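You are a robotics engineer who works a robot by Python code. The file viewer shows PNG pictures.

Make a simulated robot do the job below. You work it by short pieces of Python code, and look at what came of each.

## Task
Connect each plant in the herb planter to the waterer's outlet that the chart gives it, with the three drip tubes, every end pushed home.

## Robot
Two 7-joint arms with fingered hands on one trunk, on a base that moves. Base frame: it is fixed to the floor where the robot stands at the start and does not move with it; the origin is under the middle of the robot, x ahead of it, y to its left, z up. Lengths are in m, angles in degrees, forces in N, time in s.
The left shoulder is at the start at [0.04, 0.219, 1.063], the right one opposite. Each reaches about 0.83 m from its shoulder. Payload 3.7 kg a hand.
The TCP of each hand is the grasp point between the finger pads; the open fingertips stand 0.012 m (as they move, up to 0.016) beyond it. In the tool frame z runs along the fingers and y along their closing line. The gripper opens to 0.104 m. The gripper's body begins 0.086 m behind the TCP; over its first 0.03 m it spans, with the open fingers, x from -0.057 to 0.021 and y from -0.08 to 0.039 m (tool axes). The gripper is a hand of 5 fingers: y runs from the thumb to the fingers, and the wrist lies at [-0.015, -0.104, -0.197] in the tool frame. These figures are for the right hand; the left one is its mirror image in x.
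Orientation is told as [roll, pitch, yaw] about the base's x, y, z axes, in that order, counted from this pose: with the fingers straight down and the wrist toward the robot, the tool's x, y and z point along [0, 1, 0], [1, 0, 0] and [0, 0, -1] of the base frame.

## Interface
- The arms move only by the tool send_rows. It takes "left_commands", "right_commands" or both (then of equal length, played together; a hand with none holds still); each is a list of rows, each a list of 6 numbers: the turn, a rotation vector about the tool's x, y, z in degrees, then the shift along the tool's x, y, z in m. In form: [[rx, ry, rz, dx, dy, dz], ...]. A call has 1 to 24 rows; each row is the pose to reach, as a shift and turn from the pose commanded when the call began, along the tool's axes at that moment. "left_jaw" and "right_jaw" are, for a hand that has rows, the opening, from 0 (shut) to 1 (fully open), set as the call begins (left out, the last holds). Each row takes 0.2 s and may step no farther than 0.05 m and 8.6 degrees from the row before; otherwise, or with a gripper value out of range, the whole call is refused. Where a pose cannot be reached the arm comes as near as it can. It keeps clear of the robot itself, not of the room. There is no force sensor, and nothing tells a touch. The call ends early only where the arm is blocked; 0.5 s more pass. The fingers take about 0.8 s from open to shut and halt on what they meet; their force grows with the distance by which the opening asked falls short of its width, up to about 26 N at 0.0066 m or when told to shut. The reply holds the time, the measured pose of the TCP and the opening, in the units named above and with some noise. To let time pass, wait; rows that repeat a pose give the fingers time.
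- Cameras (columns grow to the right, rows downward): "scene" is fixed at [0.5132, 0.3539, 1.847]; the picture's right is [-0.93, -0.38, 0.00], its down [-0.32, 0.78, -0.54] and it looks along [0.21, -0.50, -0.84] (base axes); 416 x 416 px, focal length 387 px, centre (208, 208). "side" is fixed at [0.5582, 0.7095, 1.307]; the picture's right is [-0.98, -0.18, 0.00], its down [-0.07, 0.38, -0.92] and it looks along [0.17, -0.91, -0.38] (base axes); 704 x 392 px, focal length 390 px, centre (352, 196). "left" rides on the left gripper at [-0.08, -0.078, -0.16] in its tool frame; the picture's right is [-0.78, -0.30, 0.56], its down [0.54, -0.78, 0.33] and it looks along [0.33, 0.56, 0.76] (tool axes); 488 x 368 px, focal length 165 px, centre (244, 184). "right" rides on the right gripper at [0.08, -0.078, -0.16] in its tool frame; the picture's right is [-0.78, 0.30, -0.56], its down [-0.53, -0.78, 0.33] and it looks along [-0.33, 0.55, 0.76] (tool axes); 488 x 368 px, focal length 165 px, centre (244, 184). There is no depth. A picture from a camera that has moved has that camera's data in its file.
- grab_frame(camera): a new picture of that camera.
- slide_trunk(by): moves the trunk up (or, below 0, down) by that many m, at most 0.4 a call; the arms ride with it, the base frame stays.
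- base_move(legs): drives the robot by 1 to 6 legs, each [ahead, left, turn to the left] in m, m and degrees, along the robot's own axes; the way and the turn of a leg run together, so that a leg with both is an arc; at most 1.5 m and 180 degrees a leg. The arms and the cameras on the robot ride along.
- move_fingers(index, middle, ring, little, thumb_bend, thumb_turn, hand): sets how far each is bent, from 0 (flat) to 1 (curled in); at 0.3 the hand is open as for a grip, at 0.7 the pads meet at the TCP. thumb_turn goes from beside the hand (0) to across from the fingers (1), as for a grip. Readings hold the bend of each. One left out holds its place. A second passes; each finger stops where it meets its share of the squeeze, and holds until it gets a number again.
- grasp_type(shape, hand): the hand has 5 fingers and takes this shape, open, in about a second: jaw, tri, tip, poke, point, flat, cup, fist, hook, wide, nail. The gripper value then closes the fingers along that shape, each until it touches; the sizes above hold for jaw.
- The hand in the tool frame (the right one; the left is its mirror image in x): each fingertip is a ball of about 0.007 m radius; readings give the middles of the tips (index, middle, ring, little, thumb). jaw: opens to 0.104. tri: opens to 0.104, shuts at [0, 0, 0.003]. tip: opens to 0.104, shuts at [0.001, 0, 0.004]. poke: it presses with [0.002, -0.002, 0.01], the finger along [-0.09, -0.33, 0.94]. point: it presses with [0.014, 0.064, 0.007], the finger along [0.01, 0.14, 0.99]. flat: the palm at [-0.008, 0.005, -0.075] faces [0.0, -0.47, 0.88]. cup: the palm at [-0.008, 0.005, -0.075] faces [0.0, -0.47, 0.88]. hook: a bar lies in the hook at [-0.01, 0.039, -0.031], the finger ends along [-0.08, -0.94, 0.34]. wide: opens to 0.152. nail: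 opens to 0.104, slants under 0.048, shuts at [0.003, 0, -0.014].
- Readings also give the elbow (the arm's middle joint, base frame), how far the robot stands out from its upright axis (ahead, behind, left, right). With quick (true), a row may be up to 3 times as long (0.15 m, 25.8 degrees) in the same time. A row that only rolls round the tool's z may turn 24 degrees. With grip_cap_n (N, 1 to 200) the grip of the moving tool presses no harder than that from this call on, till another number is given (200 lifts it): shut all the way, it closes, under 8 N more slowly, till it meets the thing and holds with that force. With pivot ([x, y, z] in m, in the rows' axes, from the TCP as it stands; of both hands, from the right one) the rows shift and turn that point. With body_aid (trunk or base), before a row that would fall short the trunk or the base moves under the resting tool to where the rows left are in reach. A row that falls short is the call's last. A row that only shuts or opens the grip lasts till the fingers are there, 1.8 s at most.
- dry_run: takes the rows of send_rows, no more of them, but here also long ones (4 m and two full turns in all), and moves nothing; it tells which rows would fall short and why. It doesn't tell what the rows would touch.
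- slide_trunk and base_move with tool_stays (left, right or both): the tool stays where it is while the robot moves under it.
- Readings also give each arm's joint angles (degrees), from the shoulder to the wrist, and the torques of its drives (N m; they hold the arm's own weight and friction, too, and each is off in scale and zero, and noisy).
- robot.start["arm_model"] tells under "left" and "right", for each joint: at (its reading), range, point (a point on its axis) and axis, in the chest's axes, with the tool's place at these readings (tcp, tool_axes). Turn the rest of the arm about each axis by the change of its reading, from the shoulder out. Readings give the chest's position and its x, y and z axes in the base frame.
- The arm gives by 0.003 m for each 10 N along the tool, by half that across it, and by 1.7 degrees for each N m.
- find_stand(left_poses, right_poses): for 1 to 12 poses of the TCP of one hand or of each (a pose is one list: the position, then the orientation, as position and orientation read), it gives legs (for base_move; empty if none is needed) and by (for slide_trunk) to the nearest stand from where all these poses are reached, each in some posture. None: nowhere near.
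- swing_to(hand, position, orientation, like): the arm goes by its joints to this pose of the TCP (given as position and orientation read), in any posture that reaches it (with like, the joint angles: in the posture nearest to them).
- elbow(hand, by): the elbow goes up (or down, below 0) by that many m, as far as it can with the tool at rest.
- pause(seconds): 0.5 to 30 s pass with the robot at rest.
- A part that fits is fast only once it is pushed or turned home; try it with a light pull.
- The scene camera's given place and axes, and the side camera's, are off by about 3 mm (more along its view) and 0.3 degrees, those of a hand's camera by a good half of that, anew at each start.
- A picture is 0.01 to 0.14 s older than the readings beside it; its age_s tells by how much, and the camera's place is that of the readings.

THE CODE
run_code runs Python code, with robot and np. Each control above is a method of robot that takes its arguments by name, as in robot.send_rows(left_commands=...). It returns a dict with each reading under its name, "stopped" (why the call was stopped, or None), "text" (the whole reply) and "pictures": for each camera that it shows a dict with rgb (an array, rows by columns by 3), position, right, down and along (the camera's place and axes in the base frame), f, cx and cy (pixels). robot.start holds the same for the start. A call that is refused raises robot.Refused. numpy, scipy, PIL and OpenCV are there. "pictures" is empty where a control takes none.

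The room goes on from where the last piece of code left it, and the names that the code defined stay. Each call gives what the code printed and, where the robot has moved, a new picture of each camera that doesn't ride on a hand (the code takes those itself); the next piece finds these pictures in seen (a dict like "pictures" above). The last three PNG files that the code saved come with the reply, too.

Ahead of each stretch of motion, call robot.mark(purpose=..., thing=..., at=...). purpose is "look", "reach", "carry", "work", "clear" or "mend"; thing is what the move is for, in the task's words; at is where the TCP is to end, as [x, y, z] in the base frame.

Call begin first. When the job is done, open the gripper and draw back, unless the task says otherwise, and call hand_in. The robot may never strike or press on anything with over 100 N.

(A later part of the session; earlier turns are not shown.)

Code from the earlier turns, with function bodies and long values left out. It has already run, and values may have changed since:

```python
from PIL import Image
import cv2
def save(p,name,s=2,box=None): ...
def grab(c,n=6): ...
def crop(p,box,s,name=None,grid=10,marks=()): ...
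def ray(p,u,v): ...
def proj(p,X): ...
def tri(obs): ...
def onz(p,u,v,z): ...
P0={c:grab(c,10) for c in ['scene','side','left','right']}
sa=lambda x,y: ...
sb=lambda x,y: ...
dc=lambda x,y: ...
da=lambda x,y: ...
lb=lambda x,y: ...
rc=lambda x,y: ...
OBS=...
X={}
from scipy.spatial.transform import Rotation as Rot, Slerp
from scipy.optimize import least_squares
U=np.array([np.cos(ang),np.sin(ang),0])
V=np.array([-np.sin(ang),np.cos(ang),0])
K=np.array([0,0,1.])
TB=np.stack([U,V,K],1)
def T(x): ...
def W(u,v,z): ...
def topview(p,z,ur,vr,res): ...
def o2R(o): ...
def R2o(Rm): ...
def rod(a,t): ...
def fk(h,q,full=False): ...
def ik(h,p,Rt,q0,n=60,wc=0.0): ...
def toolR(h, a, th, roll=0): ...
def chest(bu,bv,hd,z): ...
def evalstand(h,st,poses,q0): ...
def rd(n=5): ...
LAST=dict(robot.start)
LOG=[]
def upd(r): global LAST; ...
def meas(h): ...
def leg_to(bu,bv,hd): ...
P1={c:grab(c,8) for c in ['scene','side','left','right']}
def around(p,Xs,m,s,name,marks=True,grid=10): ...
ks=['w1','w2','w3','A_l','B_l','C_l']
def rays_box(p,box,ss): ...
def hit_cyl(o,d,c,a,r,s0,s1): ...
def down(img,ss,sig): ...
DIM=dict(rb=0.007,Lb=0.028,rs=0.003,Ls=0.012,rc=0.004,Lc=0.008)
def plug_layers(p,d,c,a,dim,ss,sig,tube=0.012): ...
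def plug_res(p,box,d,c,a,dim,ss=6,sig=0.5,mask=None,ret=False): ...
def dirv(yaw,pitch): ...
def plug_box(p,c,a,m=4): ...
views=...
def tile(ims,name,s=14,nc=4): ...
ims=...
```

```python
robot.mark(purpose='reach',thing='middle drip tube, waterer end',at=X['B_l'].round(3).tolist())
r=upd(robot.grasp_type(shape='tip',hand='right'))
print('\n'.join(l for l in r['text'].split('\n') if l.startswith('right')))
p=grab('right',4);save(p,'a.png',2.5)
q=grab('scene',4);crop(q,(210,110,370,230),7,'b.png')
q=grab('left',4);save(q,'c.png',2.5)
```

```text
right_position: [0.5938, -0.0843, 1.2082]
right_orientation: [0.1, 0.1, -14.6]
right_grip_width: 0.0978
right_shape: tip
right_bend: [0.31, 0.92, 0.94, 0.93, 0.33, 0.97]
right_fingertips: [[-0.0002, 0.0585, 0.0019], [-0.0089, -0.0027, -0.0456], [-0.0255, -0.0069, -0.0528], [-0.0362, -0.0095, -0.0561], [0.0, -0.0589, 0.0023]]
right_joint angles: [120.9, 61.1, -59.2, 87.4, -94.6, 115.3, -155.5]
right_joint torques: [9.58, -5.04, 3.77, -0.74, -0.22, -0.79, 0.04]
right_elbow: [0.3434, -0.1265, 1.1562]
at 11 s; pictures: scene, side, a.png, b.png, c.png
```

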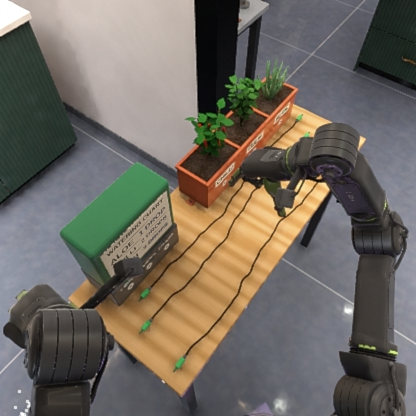

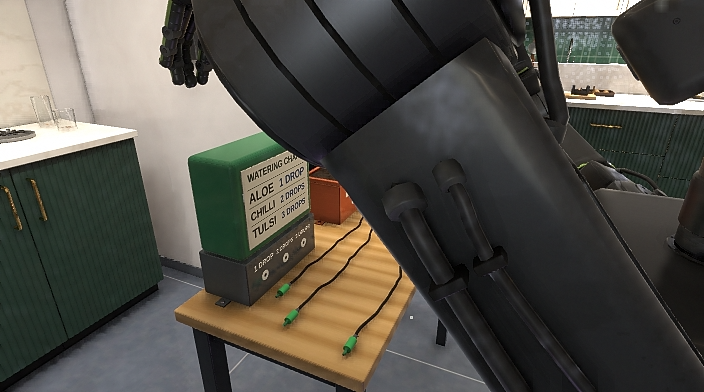

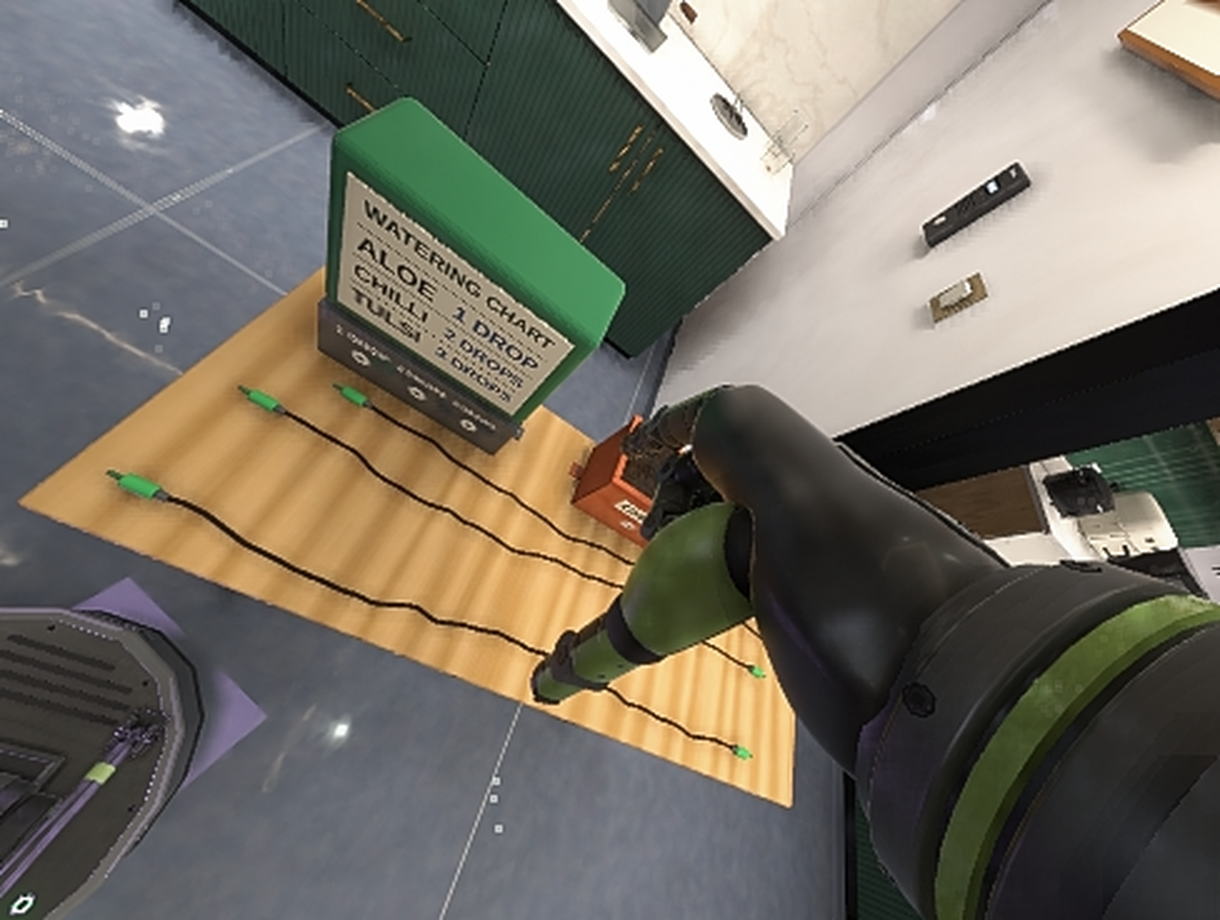

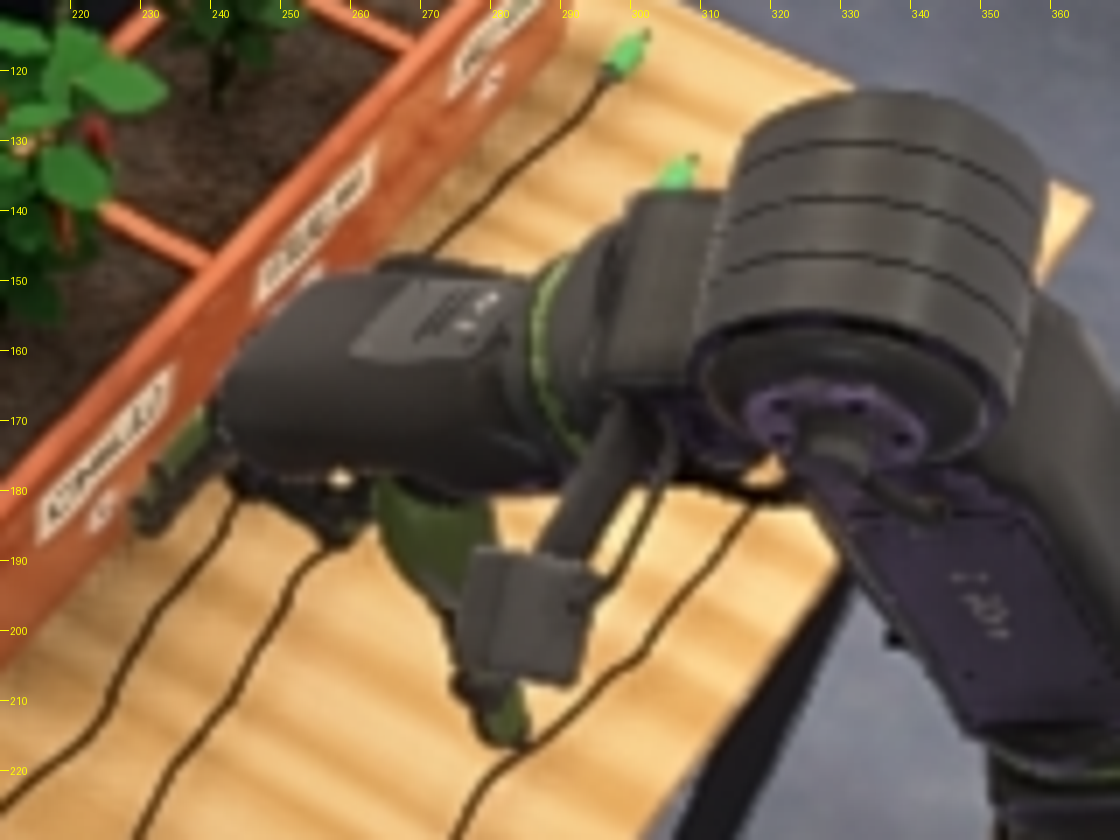

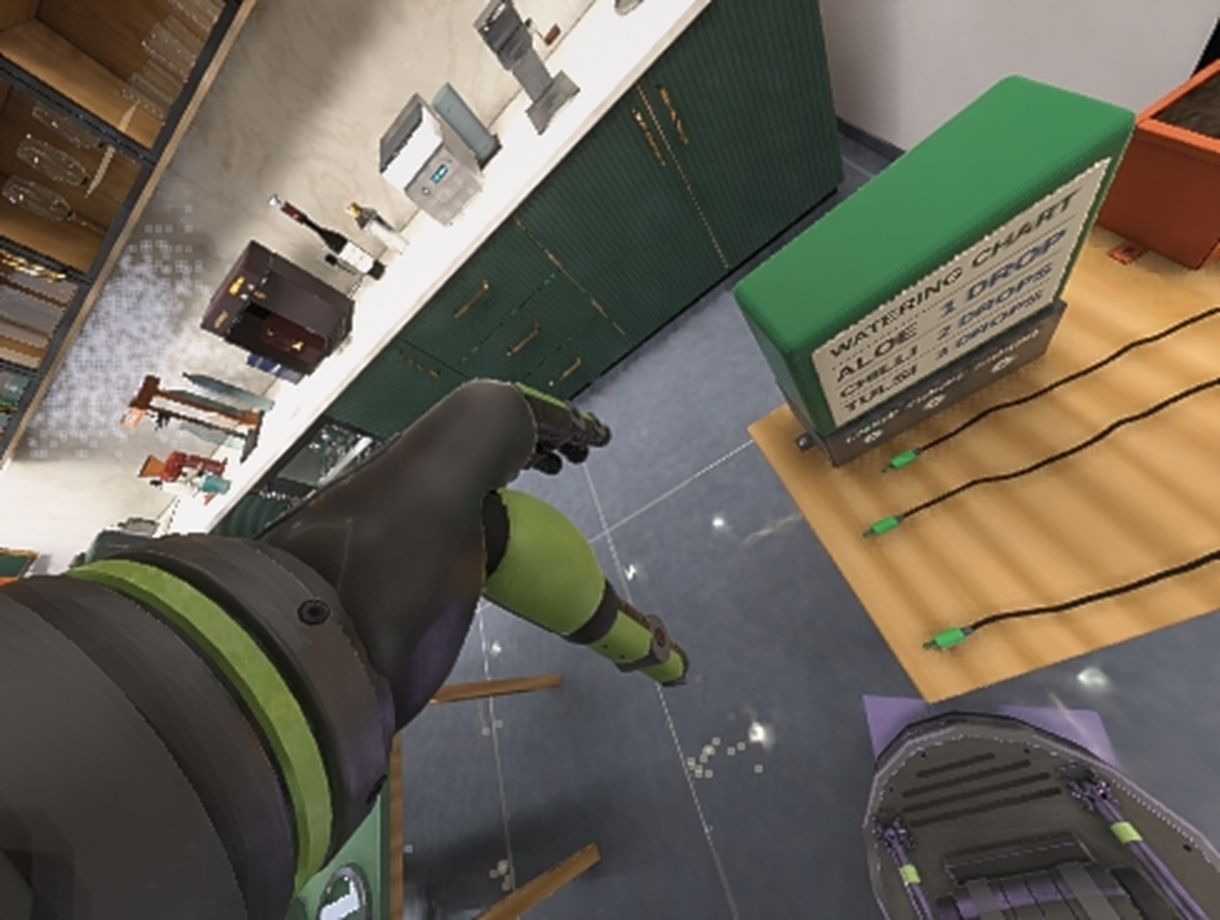

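```python
from scipy.interpolate import CubicSpline,PchipInterpolator
from scipy.spatial.transform import RotationSpline
CMD={}
def sync(h,n=1):
    ls=LOG[-n:];CMD[h]=(np.mean([l[h+'_position'] for l in ls],0),Rot.from_matrix([o2R(l[h+'_orientation']) for l in ls]).mean().as_matrix())
sync('left',2);sync('right',2)
def rang(A,B): return np.degrees(np.linalg.norm(Rot.from_matrix(A.T@B).as_rotvec()))
def plan(h,wps,vp=0.04,vr=7.0,n=None,start=None):
    pts=[start or CMD[h]]+list(wps)
    seg=[max(np.linalg.norm(b[0]-a[0])/vp,rang(a[1],b[1])/vr,1e-3) for a,b in zip(pts,pts[1:])]
    s=np.r_[0,np.cumsum(seg)]
    fp=PchipInterpolator(s,np.array([p[0]@TB for p in pts]))
    Rr=pts[0][1];fr=PchipInterpolator(s,np.array([Rot.from_matrix(p[1]@Rr.T).as_rotvec() for p in pts]))
    N=n or max(2,int(np.ceil(s[-1]+1.5)))
    while True:
        v=np.minimum(1,np.minimum(np.arange(N)+.7,np.arange(N)[::-1]+.5)/2.0);ts=np.cumsum(v)/v.sum()*s[-1]
        out=[(TB@fp(t),Rot.from_rotvec(fr(t)).as_matrix()@Rr) for t in ts]
        al=[pts[0]]+out
        if max(max(np.linalg.norm(b[0]-a[0])/0.049,rang(a[1],b[1])/8.4) for a,b in zip(al,al[1:]))<1: return out
        N+=1
def torows(h,ps):
    p0,Rc=CMD[h];return [np.r_[np.degrees(Rot.from_matrix(Rc.T@Rm).as_rotvec()),Rc.T@(p-p0)].round(6).tolist() for p,Rm in ps]
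def dry(h,ps):
    r=robot.dry_run(**{h+'_commands':torows(h,ps)});print(len(ps),'rows;',r['text']);return r
def show(h):
    p,Rm=meas(h);c=CMD[h]
    print(h,'t',LAST['t'],'tcp',T(p),'meas-cmd mm',np.round((p-c[0])@TB*1e3,1),'rot',np.round(np.degrees(Rot.from_matrix(Rm@c[1].T).as_rotvec())@TB,2),'w',LAST[h+'_grip_width'],'stopped',LAST['stopped'])
    print('   tips',LAST[h+'_fingertips'][0],LAST[h+'_fingertips'][4],'bend',LAST[h+'_bend'],'\n   q',LAST[h+'_joint angles'],'tq',LAST[h+'_joint torques'],'elbow',T(LAST[h+'_elbow']),'chest',T(LAST['chest position']))
def send(h,ps,jaw=None,quiet=False,**kw):
    a={h+'_commands':torows(h,ps)}
    if jaw is not None: a[h+'_jaw']=float(jaw)
    r=upd(robot.send_rows(**a,**kw));CMD[h]=ps[-1]
    if r['stopped']: print('STOPPED',r['text'])
    if not quiet: show(h)
    return r
TH=40
PIN=np.array([0,0,0.006])
def pose_at(c,Rm,pin=None): return (np.asarray(c)-Rm@(PIN if pin is None else pin),Rm)
Rg=toolR('right',V,TH)
cB=W(0.7175,0.3374,0.8117)
ps=plan('right',[pose_at(cB+W(-0.01,-0.03,0.12),toolR('right',V,TH-5)),pose_at(cB+K*0.035,Rg)])
r=dry('right',ps)
if 'every row is in reach' in r['text']:
    robot.mark(purpose='reach',thing='middle drip tube, waterer end',at=pose_at(cB,Rg)[0].round(3).tolist())
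    r=send('right',ps,jaw=0.32);print(r['text']);print(r['pictures'].keys())
    P2={c:grab(c,6) for c in ['scene','side','left','right']}
    around(P2['right'],[cB,X['w1'],X['w3'],CMD['right'][0]],40,None,'a.png')
    around(P2['side'],[cB,X['w1'],X['w3'],CMD['right'][0]],60,None,'b.png')
    around(P2['left'],[cB,X['w1'],X['w3'],CMD['right'][0]],40,None,'c.png')
```

```text
14 rows; every row is in reach
right fingertips at the last pose, as now bent (base frame): [[0.835, 0.127, 0.85], [0.765, 0.105, 0.882], [0.758, 0.089, 0.878], [0.753, 0.077, 0.876], [0.721, 0.157, 0.85]]
right t 17.1 tcp [0.7156 0.3341 0.8537] meas-cmd mm [-1.9  0.5  2.4] rot [-0.1 -0.   0. ] w 0.0291 stopped None
   tips [0.0004, 0.0237, 0.0044] [-0.0005, -0.0234, 0.0028] bend [0.57, 0.93, 0.95, 0.96, 0.58, 1.0] 
   q [70.7, 55.8, -77.7, 107.7, -114.8, 38.6, -108.8] tq [13.09, 1.73, 7.01, 1.44, -0.18, -0.92, 0.02] elbow [ 0.411  -0.0163  1.0022] chest [0.1853 0.4506 1.0615]
t: 17.1
left_position: [0.7732, 0.2797, 1.2562]
left_orientation: [0.0, 0.1, -14.4]
left_grip_width: 0.1037
left_shape: jaw
left_bend: [0.3, 0.3, 0.3, 0.3, 0.3, 0.97]
left_fingertips: [[-0.006, 0.0587, 0.0034], [0.0116, 0.059, 0.0041], [0.0281, 0.0606, 0.0002], [0.043, 0.0572, -0.019], [0.0004, -0.0585, 0.0027]]
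left_joint angles: [141.9, 7.0, -96.9, 56.5, -74.9, 94.1, -130.8]
left_joint torques: [8.25, 1.87, 4.5, -3.12, -0.51, -0.37, -0.09]
left_elbow: [0.5832, 0.5626, 1.3097]
right_position: [0.7772, 0.1402, 0.8537]
right_orientation: [39.9, 0.0, -14.8]
right_grip_width: 0.0291
right_shape: tip
right_bend: [0.57, 0.93, 0.95, 0.96, 0.58, 1.0]
right_fingertips: [[0.0004, 0.0237, 0.0044], [-0.009, -0.0042, -0.0467], [-0.025, -0.0069, -0.0543], [-0.0372, -0.0084, -0.0625], [-0.0005, -0.0234, 0.0028]]
right_joint angles: [70.7, 55.8, -77.7, 107.7, -114.8, 38.6, -108.8]
right_joint torques: [13.09, 1.73, 7.01, 1.44, -0.18, -0.92, 0.02]
right_elbow: [0.3932, -0.1207, 1.0022]
right joints allow a turn about the tool's z of: [350.0, -10.0]
trunk travel left (down, up): [-0.3, 0.171]
robot x, y, heading: [0.2938, 0.3862, -14.5]
stands out: [0.58, 0.398, 0.307, 0.543]
chest position: [0.2943, 0.3883, 1.0615]
chest axes: [[0.9678, -0.2517, -0.0017], [0.2517, 0.9678, 0.0013], [0.0013, -0.0017, 1.0]]
dict_keys([])
a.png (201, 127, 456, 267) 4.313725490196078
b.png (205, 182, 363, 376) 5.670103092783505
c.png (310, 105, 443, 250) 7.586206896551724
at 17 s; pictures: scene, side, a.png, b.png, c.png
```

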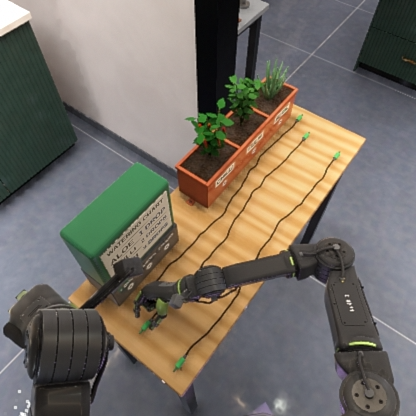

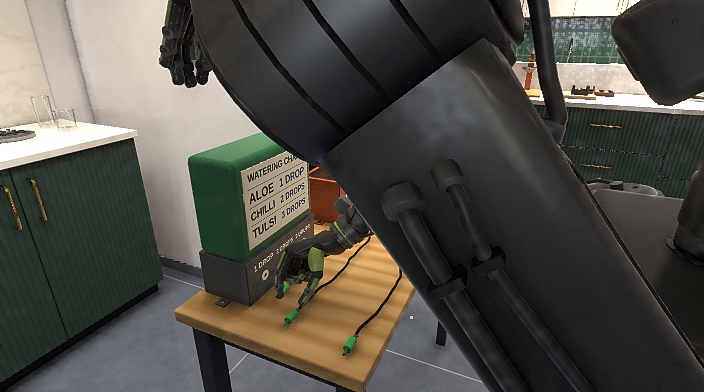

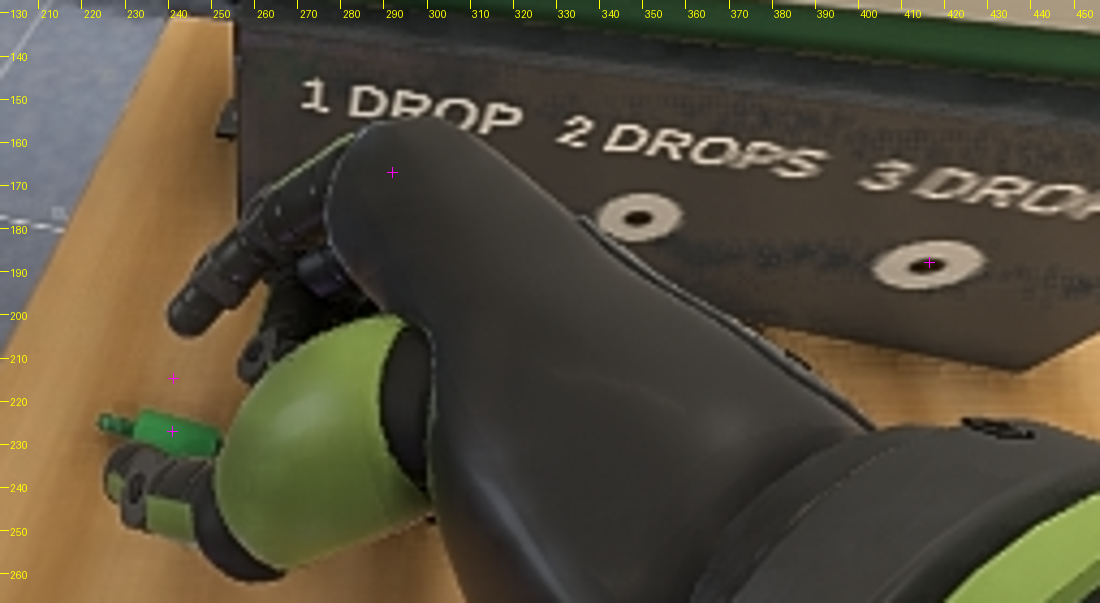

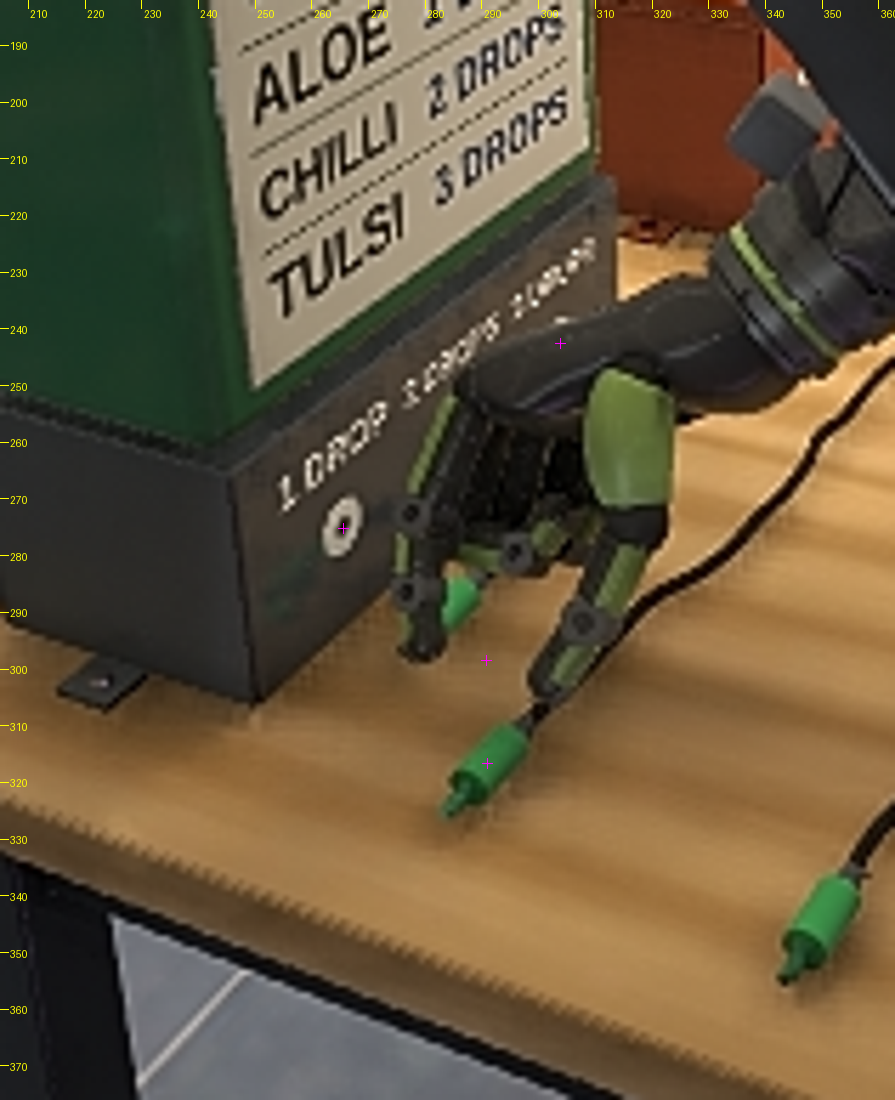

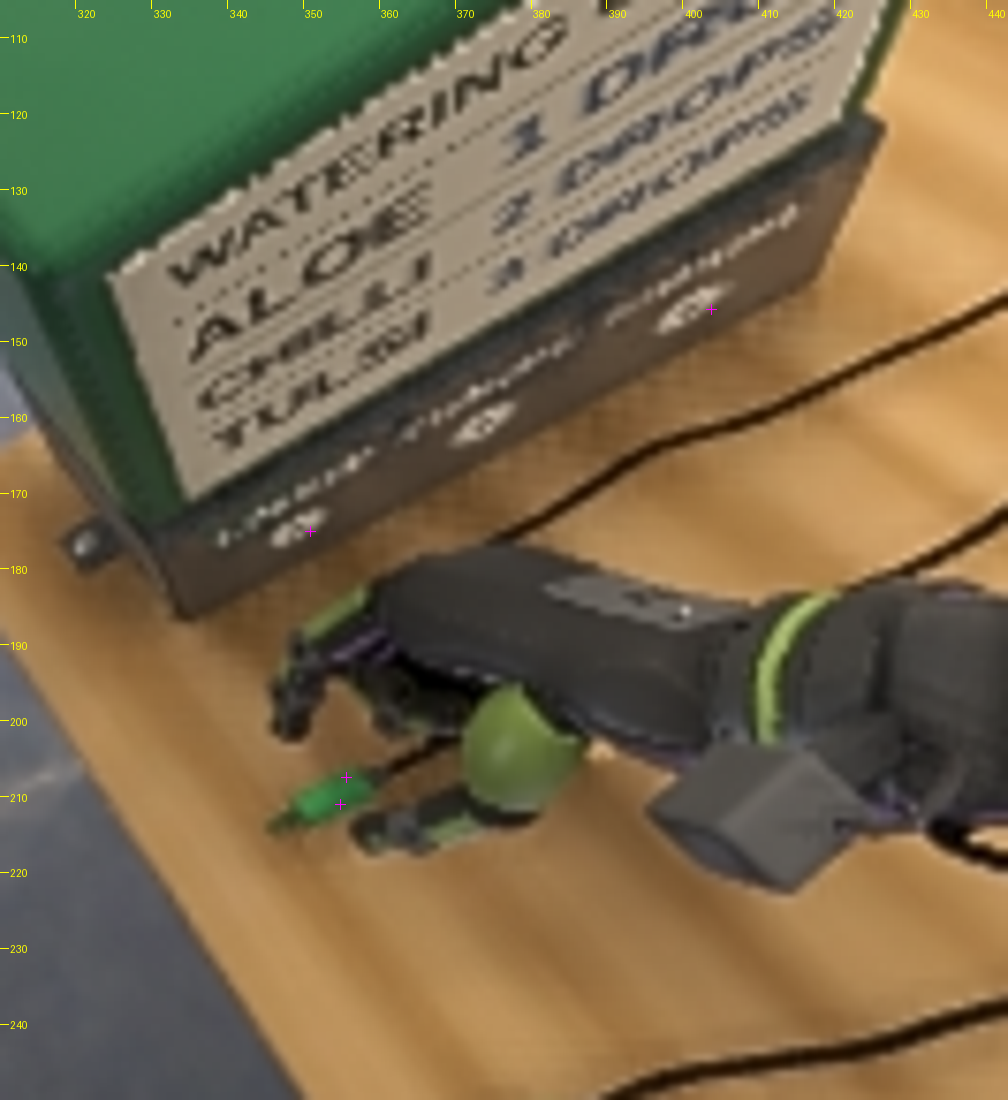

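```python
crop(P2['right'],(215,185,275,260),16,'a.png',5)
crop(P2['right'],(330,165,440,220),11,'b.png',5)
def ring_fit(p,c0,ro=0.0098,ri=0.0032,free=False,maskf=None,m=3,out=None):
    pts=np.array([c0+0.012*(np.cos(t)*V+np.sin(t)*K) for t in np.linspace(0,6.28,16)]);px=proj(p,pts)
    box=(int(px[:,0].min()-m),int(px[:,1].min()-m),int(px[:,0].max()+m+1),int(px[:,1].max()+m+1))
    ss=8;d=rays_box(p,box,ss);o=p['position'];t=((c0-o)@U)/(d@U);H=o+d*t[...,None]-c0;hv=H@V;hz=H@K
    im=p['rgb'][box[1]:box[3],box[0]:box[2]].astype(float)[...,1:].mean(-1);h_,w_=im.shape;yy,xx=np.mgrid[-1:1:h_*1j,-1:1:w_*1j]
    rr=down(np.hypot(hv,hz),ss,0);w=(rr<0.018)*1.
    if maskf is not None:
        vv,uu=np.mgrid[box[1]:box[3],box[0]:box[2]]+.5;w*=maskf(uu,vv)
    eps=np.linalg.norm(c0-o)/p['f']/ss
    def f(x,ret=False):
        r_=np.hypot(hv-x[0]*1e-3,hz-x[1]*1e-3);a,b=(x[2]*1e-3,x[3]*1e-3) if free else (ro,ri)
        A=1/(1+np.exp(np.clip((r_-a)/eps*2,-50,50)));Bh=1/(1+np.exp(np.clip((r_-b)/eps*2,-50,50)))
        B=np.stack([down(A,ss,.35),down(Bh,ss,.35),down(A-Bh,ss,1.0),xx*0+1,xx,yy],-1).reshape(-1,6)*w.reshape(-1,1)
        co=np.linalg.lstsq(B,(im*w).ravel(),rcond=None)[0]
        if ret: return im*w,(B@co).reshape(im.shape)
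        return B@co-(im*w).ravel()
    best=None
    for a0 in (-4,0,4):
        for b0 in (-4,0,4):
            x=np.r_[a0,b0,ro*1e3,ri*1e3][:4 if free else 2];e=(f(x)**2).sum()
            if best is None or e<best[0]: best=(e,x)
    x0=best[1]
    so=least_squares(f,x0,lambda x:np.stack([(f(x+e*.1)-f(x-e*.1))/.2 for e in np.eye(len(x))],1),max_nfev=20)
    c=c0+V*so.x[0]*1e-3+K*so.x[1]*1e-3
    if out is not None: out+=[np.repeat(i[...,None],3,2) for i in f(so.x,True)]
    return proj(p,c),so.x,np.sqrt((so.fun**2).sum()/w.sum())
for p,k in [(P2['right'],'w3'),(P0['side'],'w1'),(P0['side'],'w2'),(P0['side'],'w3'),(P0['side'],'chilli'),(P0['right'],'chilli'),(P0['left'],'chilli')]:
    print(k,*[np.round(x,2) for x in ring_fit(p,X[k],free=True)])
```

```text
w3 [415.89 188.71] [-0.39 -1.61 11.01  3.72] 8.22
w1 [265.49 274.84] [ 0.27  0.9  11.04  3.83] 9.3
w2 [285.88 257.47] [ 0.88  0.55 10.89  3.75] 9.91
w3 [303.58 242.43] [ 1.43  0.91 11.14  3.82] 11.05
chilli [353.39 200.04] [ 2.58  1.42 10.94  4.77] 16.76
chilli [210.08 152.1 ] [-0.94 -1.3  11.37  4.31] 11.02
chilli [380.68 114.96] [ 4.06  1.09 11.21  3.57] 11.35
at 17 s; pictures: a.png, b.png
```

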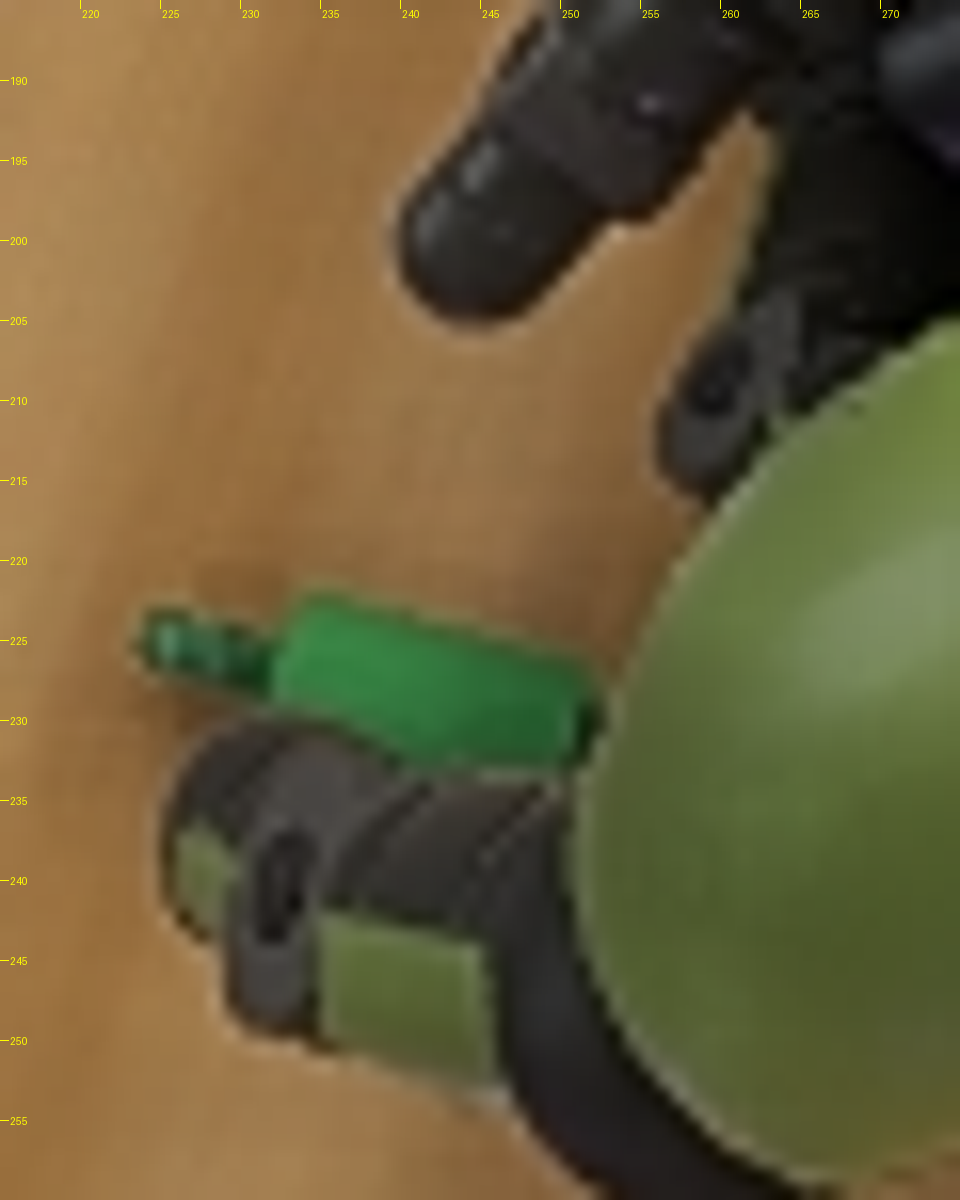

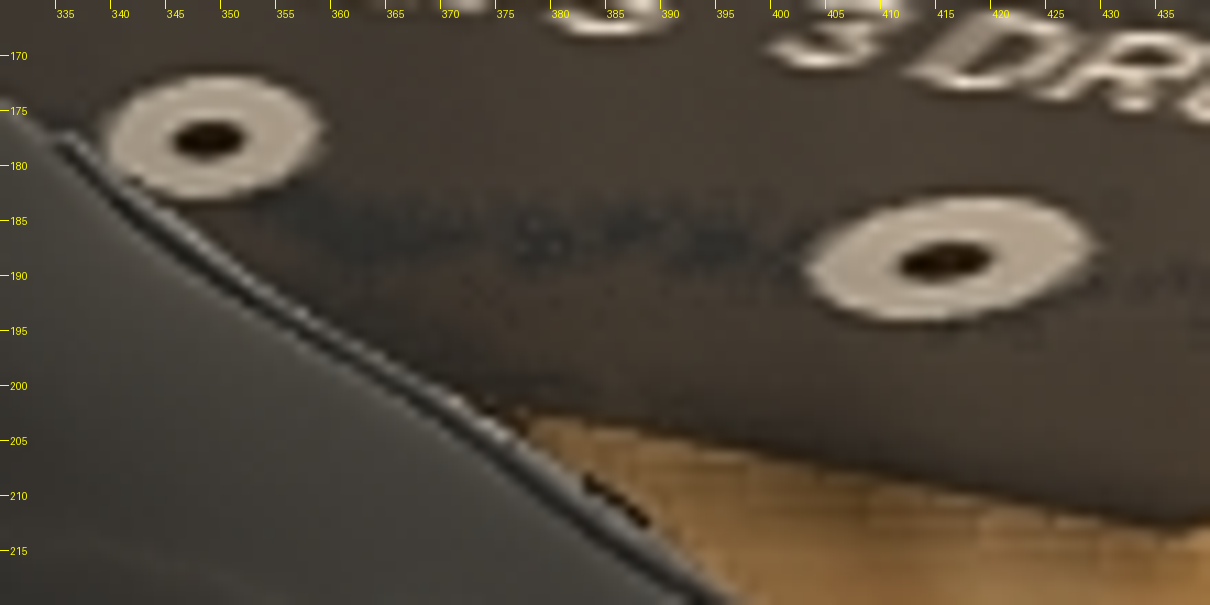

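```python
DIM=dict(rb=0.007,Lb=0.028,rs=0.0029,Ls=0.0125,rc=0.004,Lc=0.008)
def feat(rgb): rgb=rgb.astype(float);return rgb[...,1]-0.74*rgb[...,0]
class PV:
    def __init__(s,p,c,a,maskf=None,m=4,sig=0.6,ss=6):
        s.p=p;s.box=b=plug_box(p,c,a,m);s.ss=ss;s.d=rays_box(p,b,ss);s.sig=sig
        s.rgb=p['rgb'][b[1]:b[3],b[0]:b[2]];s.y=cv2.GaussianBlur(feat(p['rgb']),(0,0),0.5)[b[1]:b[3],b[0]:b[2]]
        vv,uu=np.mgrid[b[1]:b[3],b[0]:b[2]]+.5;s.w=np.ones(s.y.shape) if maskf is None else maskf(uu,vv)*1.
    def res(s,c,a,dim=None,ret=False):
        Ls,al=plug_layers(s.p,s.d,c,a,dim or DIM,s.ss,s.sig)
        B=np.stack([Ls[0],Ls[1]-Ls[0]*0,Ls[2],Ls[3],Ls[4],Ls[5],1-al],-1).reshape(-1,7);w=s.w.ravel();y=s.y.ravel()
        A=(B*w[:,None]).T@B+np.diag([0,0,1,1,0,0,0])*0.3+1e-3*np.eye(7)
        co=np.linalg.solve(A,(B*w[:,None]).T@y)
        if ret: return (B@co).reshape(s.y.shape)
        return (B@co-y)*w
def cdj(f,hs): return lambda x:np.stack([(f(x+e*h)-f(x-e*h))/(2*h) for e,h in zip(np.eye(len(x)),hs)],1)
def plug_px(p,c0,a,maskf=None,out=None,free=False):
    pv=PV(p,c0,a,maskf,m=5);mm=((c0-p['position'])@p['along'])/p['f'];y0=np.arctan2(a@V,a@U)
    def un(x): return c0+(p['right']*x[0]+p['down']*x[1])*mm,dirv(y0+x[2]*0.03,0),(dict(DIM,rb=x[3]*1e-3,Lb=x[4]*1e-3,rs=x[5]*1e-3,Ls=x[6]*1e-3) if free else DIM)
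    f=lambda x:pv.res(*un(x))
    x0=np.r_[0,0,0,7,28,2.9,12.5][:7 if free else 3]
    so=least_squares(f,x0,cdj(f,[.2,.2,.5,.3,.5,.3,.5]),max_nfev=15)
    if out is not None: out+=[np.repeat(i[...,None],3,2)*2+20 for i in (pv.y*pv.w,pv.res(*un(so.x),ret=True))]
    return proj(p,un(so.x)[0]),so.x,np.sqrt(np.mean(so.fun**2))
out=[]
for p,k in views: print(k,*[np.round(x,2) for x in plug_px(p,X[k],V,free=True,out=out)])
mB=lambda u,v:(v<229.3+np.clip(u-233,0,7)*0.4)&(u<251.5)
print(*[np.round(x,2) for x in plug_px(P2['right'],cB,V,mB,free=True,out=out)])
tile(out,'a.png',8)
p,Rm=meas('right')
for i in (0,4): 
    t=p+Rm@np.array(LAST['right_fingertips'][i]);print(proj(P2['right'],t),proj(P2['side'],t),proj(P2['left'],t))
print(Rm.T@(P2['right']['position']-p))
```

```text
C_l [349.82 344.56] [-0.26  0.42  0.05  7.5  25.67  2.65  9.1 ] 3.68
B_l [291.13 317.06] [-0.28  0.14 -0.39  7.64 25.45  2.9  11.72] 3.58
C_l [ 57.21 195.03] [-0.05  1.35 -0.17  8.43 26.26  4.95 13.09] 3.52
B_l [106.34 160.67] [ 0.    1.03 -0.84  8.47 26.2   4.3  11.55] 3.9
C_l [379.51 255.13] [-1.9  -1.32  0.49  8.21 25.58  4.4  10.49] 3.61
C_l [179.98 362.95] [ 0.09  0.26  0.18  8.5  26.13  4.7  10.5 ] 3.36
B_l [145.95 325.65] [ 0.35 -0.41 -0.8   8.72 24.95  4.36 10.01] 3.66
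[241.26 229.18] [ 0.22  2.16 -0.    7.93 23.16  2.67 13.32] 3.26
[243.90842209 199.05221755] [280.0364738  296.78522524] [349.530299   201.88110688]
[232.54369516 234.5590621 ] [301.83266415 302.72054583] [360.93688711 215.58384997]
[ 0.079805   -0.07762013 -0.16047276]
at 17 s; pictures: a.png
```

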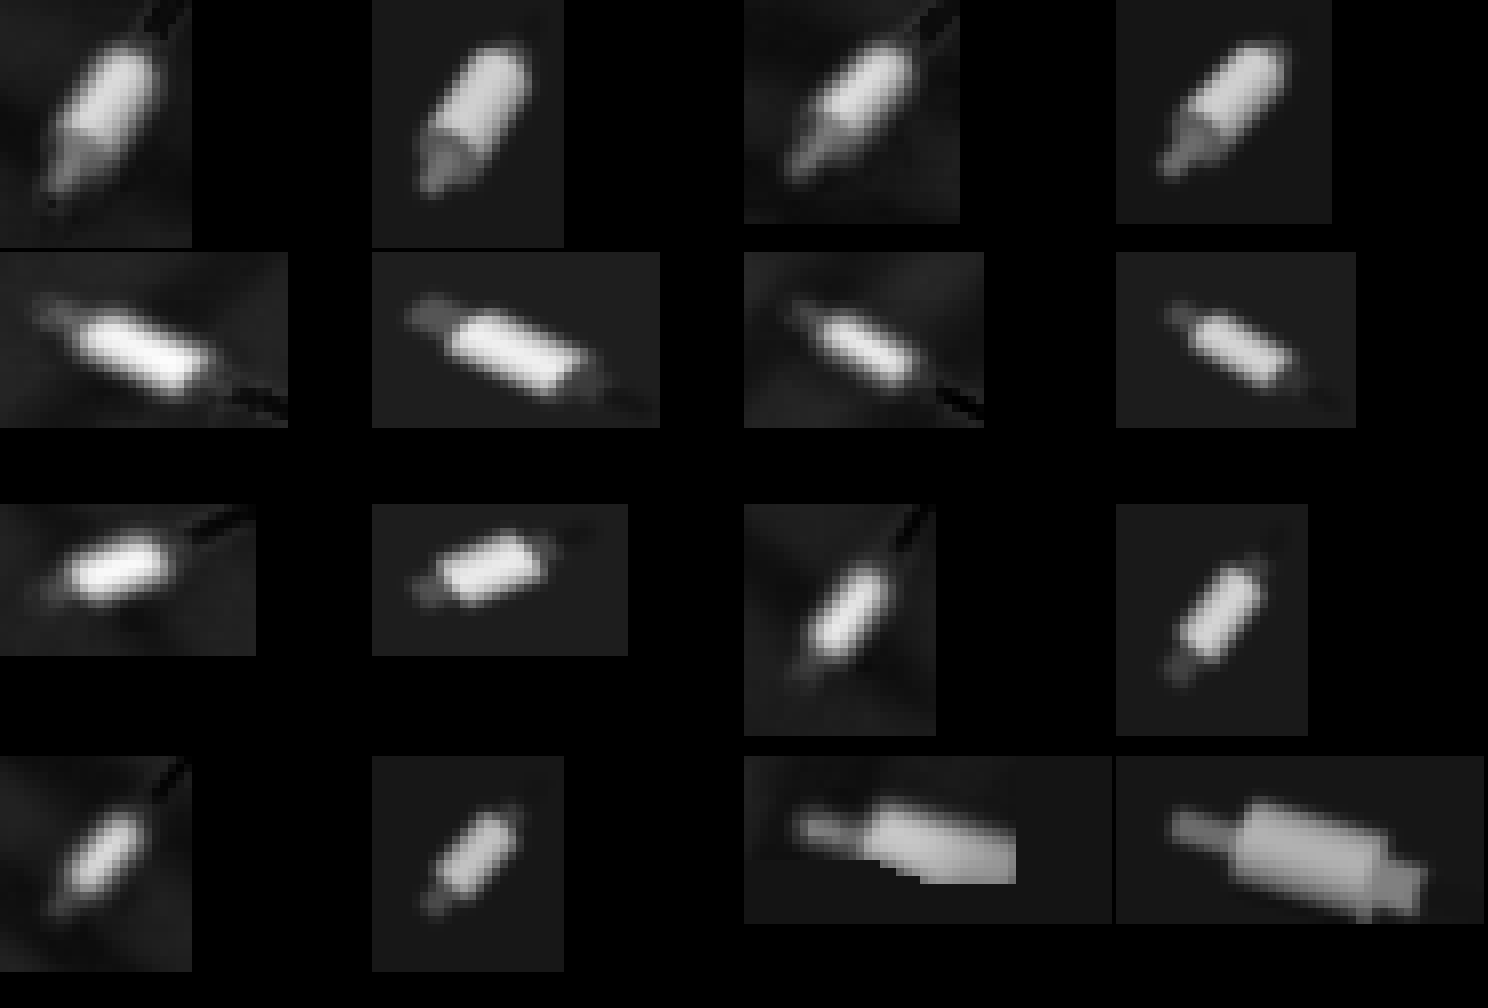

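```python
DIM=dict(rb=0.0072,Lb=0.026,rs=0.0029,Ls=0.012,rc=0.004,Lc=0.008)
PV.__init__.__defaults__=(None,4,0.8,6)
SH={}  # shots: name -> (camera, picture)
for n_,PP in (('0',P0),('1',P1),('2',P2)):
    for c in PP: SH[c+n_]=(c,PP[c])
OB=[]
def addring(sn,k,maskf=None,sg=0.15):
    px,x,e=ring_fit(SH[sn][1],X[k],0.011,0.0037,maskf=maskf);OB.append((sn,k,px,sg));return np.round(x,1)
def addplug(sn,k,a,maskf=None,sg=0.3):
    px,x,e=plug_px(SH[sn][1],X[k],a,maskf);OB.append((sn,k,px,sg));return np.round(x,1)
for sn in ('scene0','side0','left0','right0','left1','right1'):
    for k in ('w1','w2','w3'): addring(sn,k)
    for k in ('A_l','B_l','C_l'): addplug(sn,k,V)
for sn in ('scene0','side0','left0','right0','right1'): addring(sn,'chilli',sg=.2)
for sn in ('scene0','side0','left0','right0'): addring(sn,'tulsi',sg=.2)
for sn in ('scene0','side0'):
    addring(sn,'aloe',sg=.2)
    for k in ('A_r','B_r','C_r'): addplug(sn,k,-V)
for k in ('B_r','C_r'): addplug('right1',k,-V)
addring('right2','w3');addring('right2','w2',maskf=lambda u,v:v<177+(u-338)*0.85)
OB.append(('right2','B_l',np.array([241.7,228.6]),0.4))
for k in ('wat_bl','wat_br','pl_bl','tab_fr'):
    for p,u,v in OBS[k]:
        OB.append(([n for n in SH if SH[n][1] is p][0],k,np.array([u,v]),0.5))
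# fingertip seen by own camera: tool point, pixel
CAMT={'right':np.array([0.08,-0.078,-0.16]),'left':np.array([-0.08,-0.078,-0.16])}
def camR(p): return np.stack([p['right'],p['down'],p['along']],1)
RCT={h:o2R(robot.start[h+'_orientation']).T@camR(P0[h]) for h in ('left','right')}
RCT['right']=Rot.from_matrix([RCT['right'],meas('right')[1].T@camR(P2['right'])]).mean().as_matrix()
TIPOB=[('right',np.array([0.0004,0.0237,0.0044]),np.array([244.7,200.0]))]
def corr(p,dc,ds=None):
    Rm=Rot.from_matrix(camR(p)).as_matrix();pos=p['position']+Rm@dc[:3]*1e-3;Rm=Rm@Rot.from_rotvec(np.radians(dc[3:6])).as_matrix()
    if ds is not None: pos=pos+ds[:3]*1e-3;Rm=Rot.from_rotvec(np.radians(ds[3:])).as_matrix()@Rm
    return dict(p,position=pos,right=Rm[:,0],down=Rm[:,1],along=Rm[:,2])
CAMS=['scene','side','left','right']
def bundle(verbose=True):
    global DC,DS,XB
    ks=sorted({o[1] for o in OB});hs=sorted({o[0] for o in OB if SH[o[0]][0] in ('left','right')})
    def un(x):
        dc={c:x[6*i:6*i+6] for i,c in enumerate(CAMS)};ds={s:x[24+6*i:30+6*i] for i,s in enumerate(hs)};o=24+6*len(hs)
        return dc,ds,{k:X[k]+x[o+3*i:o+3*i+3]*1e-3 for i,k in enumerate(ks)}
    def f(x):
        dc,ds,xs=un(x);cs={s:corr(SH[s][1],dc[SH[s][0]],ds.get(s)) for s in {o[0] for o in OB}}
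        r=[(proj(cs[s],xs[k])-px)/sg for s,k,px,sg in OB]
        for c in CAMS: r.append(dc[c]/(np.r_[3,3,5,.3,.3,.3] if c in ('scene','side') else np.r_[1.7,1.7,2.5,.2,.2,.2]))
        for s in hs: r.append(ds[s]/np.r_[.6,.6,.6,.08,.08,.08])
        for h,t,px in TIPOB:
            pc=dict(P0[h],position=CAMT[h],right=RCT[h][:,0],down=RCT[h][:,1],along=RCT[h][:,2]);r.append((proj(corr(pc,dc[h]),t)-px)/0.5)
        zs=np.array([xs[k][2] for k in ('w1','w2','w3','chilli','tulsi','aloe')]);r.append((zs-zs.mean())/0.0002)
        zs=np.array([xs[k][2] for k in ('A_l','B_l','C_l','A_r','B_r','C_r')]);r.append((zs-zs.mean())/0.0002)
        q=np.array([xs[k]@TB for k in ('w1','w2','w3')]);r.append((q[0]+q[2]-2*q[1])/0.0001)
        q=np.array([xs[k]@TB for k in ('chilli','tulsi','aloe')]);r.append((q[0]+q[2]-2*q[1])/0.0001)
        return np.concatenate(r)
    so=least_squares(f,np.zeros(24+6*len(hs)+3*len(ks)),loss='soft_l1',f_scale=1.5,max_nfev=20)
    DC,DS,XB=un(so.x);cov=np.sqrt(np.diag(np.linalg.inv(so.jac.T@so.jac)))
    if verbose:
        print('rms',np.sqrt(np.mean(so.fun**2)))
        for c in CAMS: print(c,np.round(DC[c],2))
        for s in hs: print(s,np.round(DS[s],2))
        o=24+6*len(hs)
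        for i,k in enumerate(ks): print(k,T(XB[k]),np.round(cov[o+3*i:o+3*i+3],1))
        for i,(s,k,px,sg) in enumerate(OB):
            e=so.fun[2*i:2*i+2]
            if np.abs(e).max()>2.5: print('  outlier',s,k,np.round(e*sg,2))
bundle()
```

```text
rms 0.9741301204344892
scene [-0.47  0.21  2.82 -0.03 -0.07 -0.15]
side [ 0.35  0.98 -0.19  0.03  0.02  0.06]
left [-1.65  0.91 -7.07 -0.01  0.07 -0.06]
right [ 0.1  -1.66 -0.47 -0.06  0.02  0.15]
left0 [-0.4   0.18  0.2   0.04  0.03 -0.01]
left1 [ 0.08 -0.26 -0.03 -0.06 -0.01  0.02]
right0 [-0.46  0.    0.41  0.03  0.03  0.01]
right1 [ 0.09 -0.81 -0.16 -0.07 -0.01 -0.08]
right2 [ 0.07  0.18  0.09  0.   -0.01  0.01]
A_l [0.7794 0.2718 0.8098] [1.4 0.9 2. ]
A_r [ 0.7833 -0.5859  0.8098] [2.1 2.8 2. ]
B_l [0.7174 0.3364 0.8099] [1.3 0.9 2. ]
B_r [ 0.7169 -0.5214  0.8098] [2.  3.2 2. ]
C_l [0.5853 0.3533 0.8098] [1.2 1.  2. ]
C_r [ 0.5859 -0.5033  0.8099] [1.9 2.4 2. ]
aloe [ 0.8141 -0.4871  0.8486] [1.9 2.  1.9]
chilli [ 0.8115 -0.1481  0.8486] [1.4 1.2 1.9]
pl_bl [ 0.8135 -0.0617  0.8067] [1.8 1.7 2.7]
tab_fr [ 0.5395 -0.6466  0.8019] [2.2 4.4 4. ]
tulsi [ 0.8128 -0.3176  0.8486] [1.6 1.5 1.9]
w1 [0.81   0.2872 0.8485] [1.3 0.8 1.9]
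w2 [0.8102 0.2122 0.8485] [1.3 0.8 1.9]
w3 [0.8104 0.1372 0.8486] [1.3 0.9 1.9]
wat_bl [0.8128 0.34   0.8055] [1.6 1.2 2.3]
wat_br [0.813  0.0839 0.8063] [1.8 1.5 2.5]
  outlier left1 w3 [-0.29 -0.99]
  outlier scene0 aloe [0.57 1.25]
  outlier side0 C_r [-0.51  1.81]
  outlier right1 B_r [-0.92 -0.35]
at 17 s; pictures: none, as the robot has not moved
```

```python
PIN=np.array([0,0,0.0038])
OFF={'right':meas('right')[0]-CMD['right'][0]}
cB=W(0.7174,0.3349,0.8112)
def tgt(h,c,Rm,pin=None):
    p,Rm=pose_at(c,Rm,pin);return (p-OFF[h],Rm)
ps=plan('right',[tgt('right',cB,Rg)],n=4)
r=send('right',ps)
def look(h,Xs,m=22,cams=None,n=5,marks=True):
    PP={}
    for c,nm in zip(cams or [h,'side','left' if h=='right' else 'right'],['a.png','b.png','c.png']):
        p=grab(c,n);PP[c]=p;around(corr(p,DC[c]),Xs,m*(1.3 if c==h else 1),None,nm,marks=marks,grid=5)
    return PP
def tips(h):
    p,Rm=meas(h);return [p+Rm@np.array(LAST[h+'_fingertips'][i]) for i in (0,4)]
print([T(t) for t in tips('right')])
P3=look('right',tips('right')+[XB['B_l']])
```

```text
right t 18.4 tcp [0.7202 0.3329 0.8127] meas-cmd mm [0.9 1.  1. ] rot [-0.1 -0.  -0. ] w 0.0291 stopped None
   tips [0.0004, 0.0237, 0.0044] [-0.0005, -0.0234, 0.0028] bend [0.57, 0.93, 0.95, 0.96, 0.58, 1.0] 
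   q [66.9, 54.8, -80.1, 104.7, -118.6, 33.3, -108.8] tq [12.36, 2.13, 6.87, 1.13, -0.16, -1.08, -0.04] elbow [ 0.4111 -0.0124  0.9884] chest [0.1849 0.4514 1.0627]
[array([0.7439, 0.336 , 0.8096]), array([0.6968, 0.3343, 0.8102])]
a.png (205, 170, 273, 263) 11.827956989247312
b.png (257, 291, 322, 341) 16.923076923076923
c.png (326, 181, 381, 237) 19.642857142857142
at 18 s; pictures: scene, side, a.png, b.png, c.png
```

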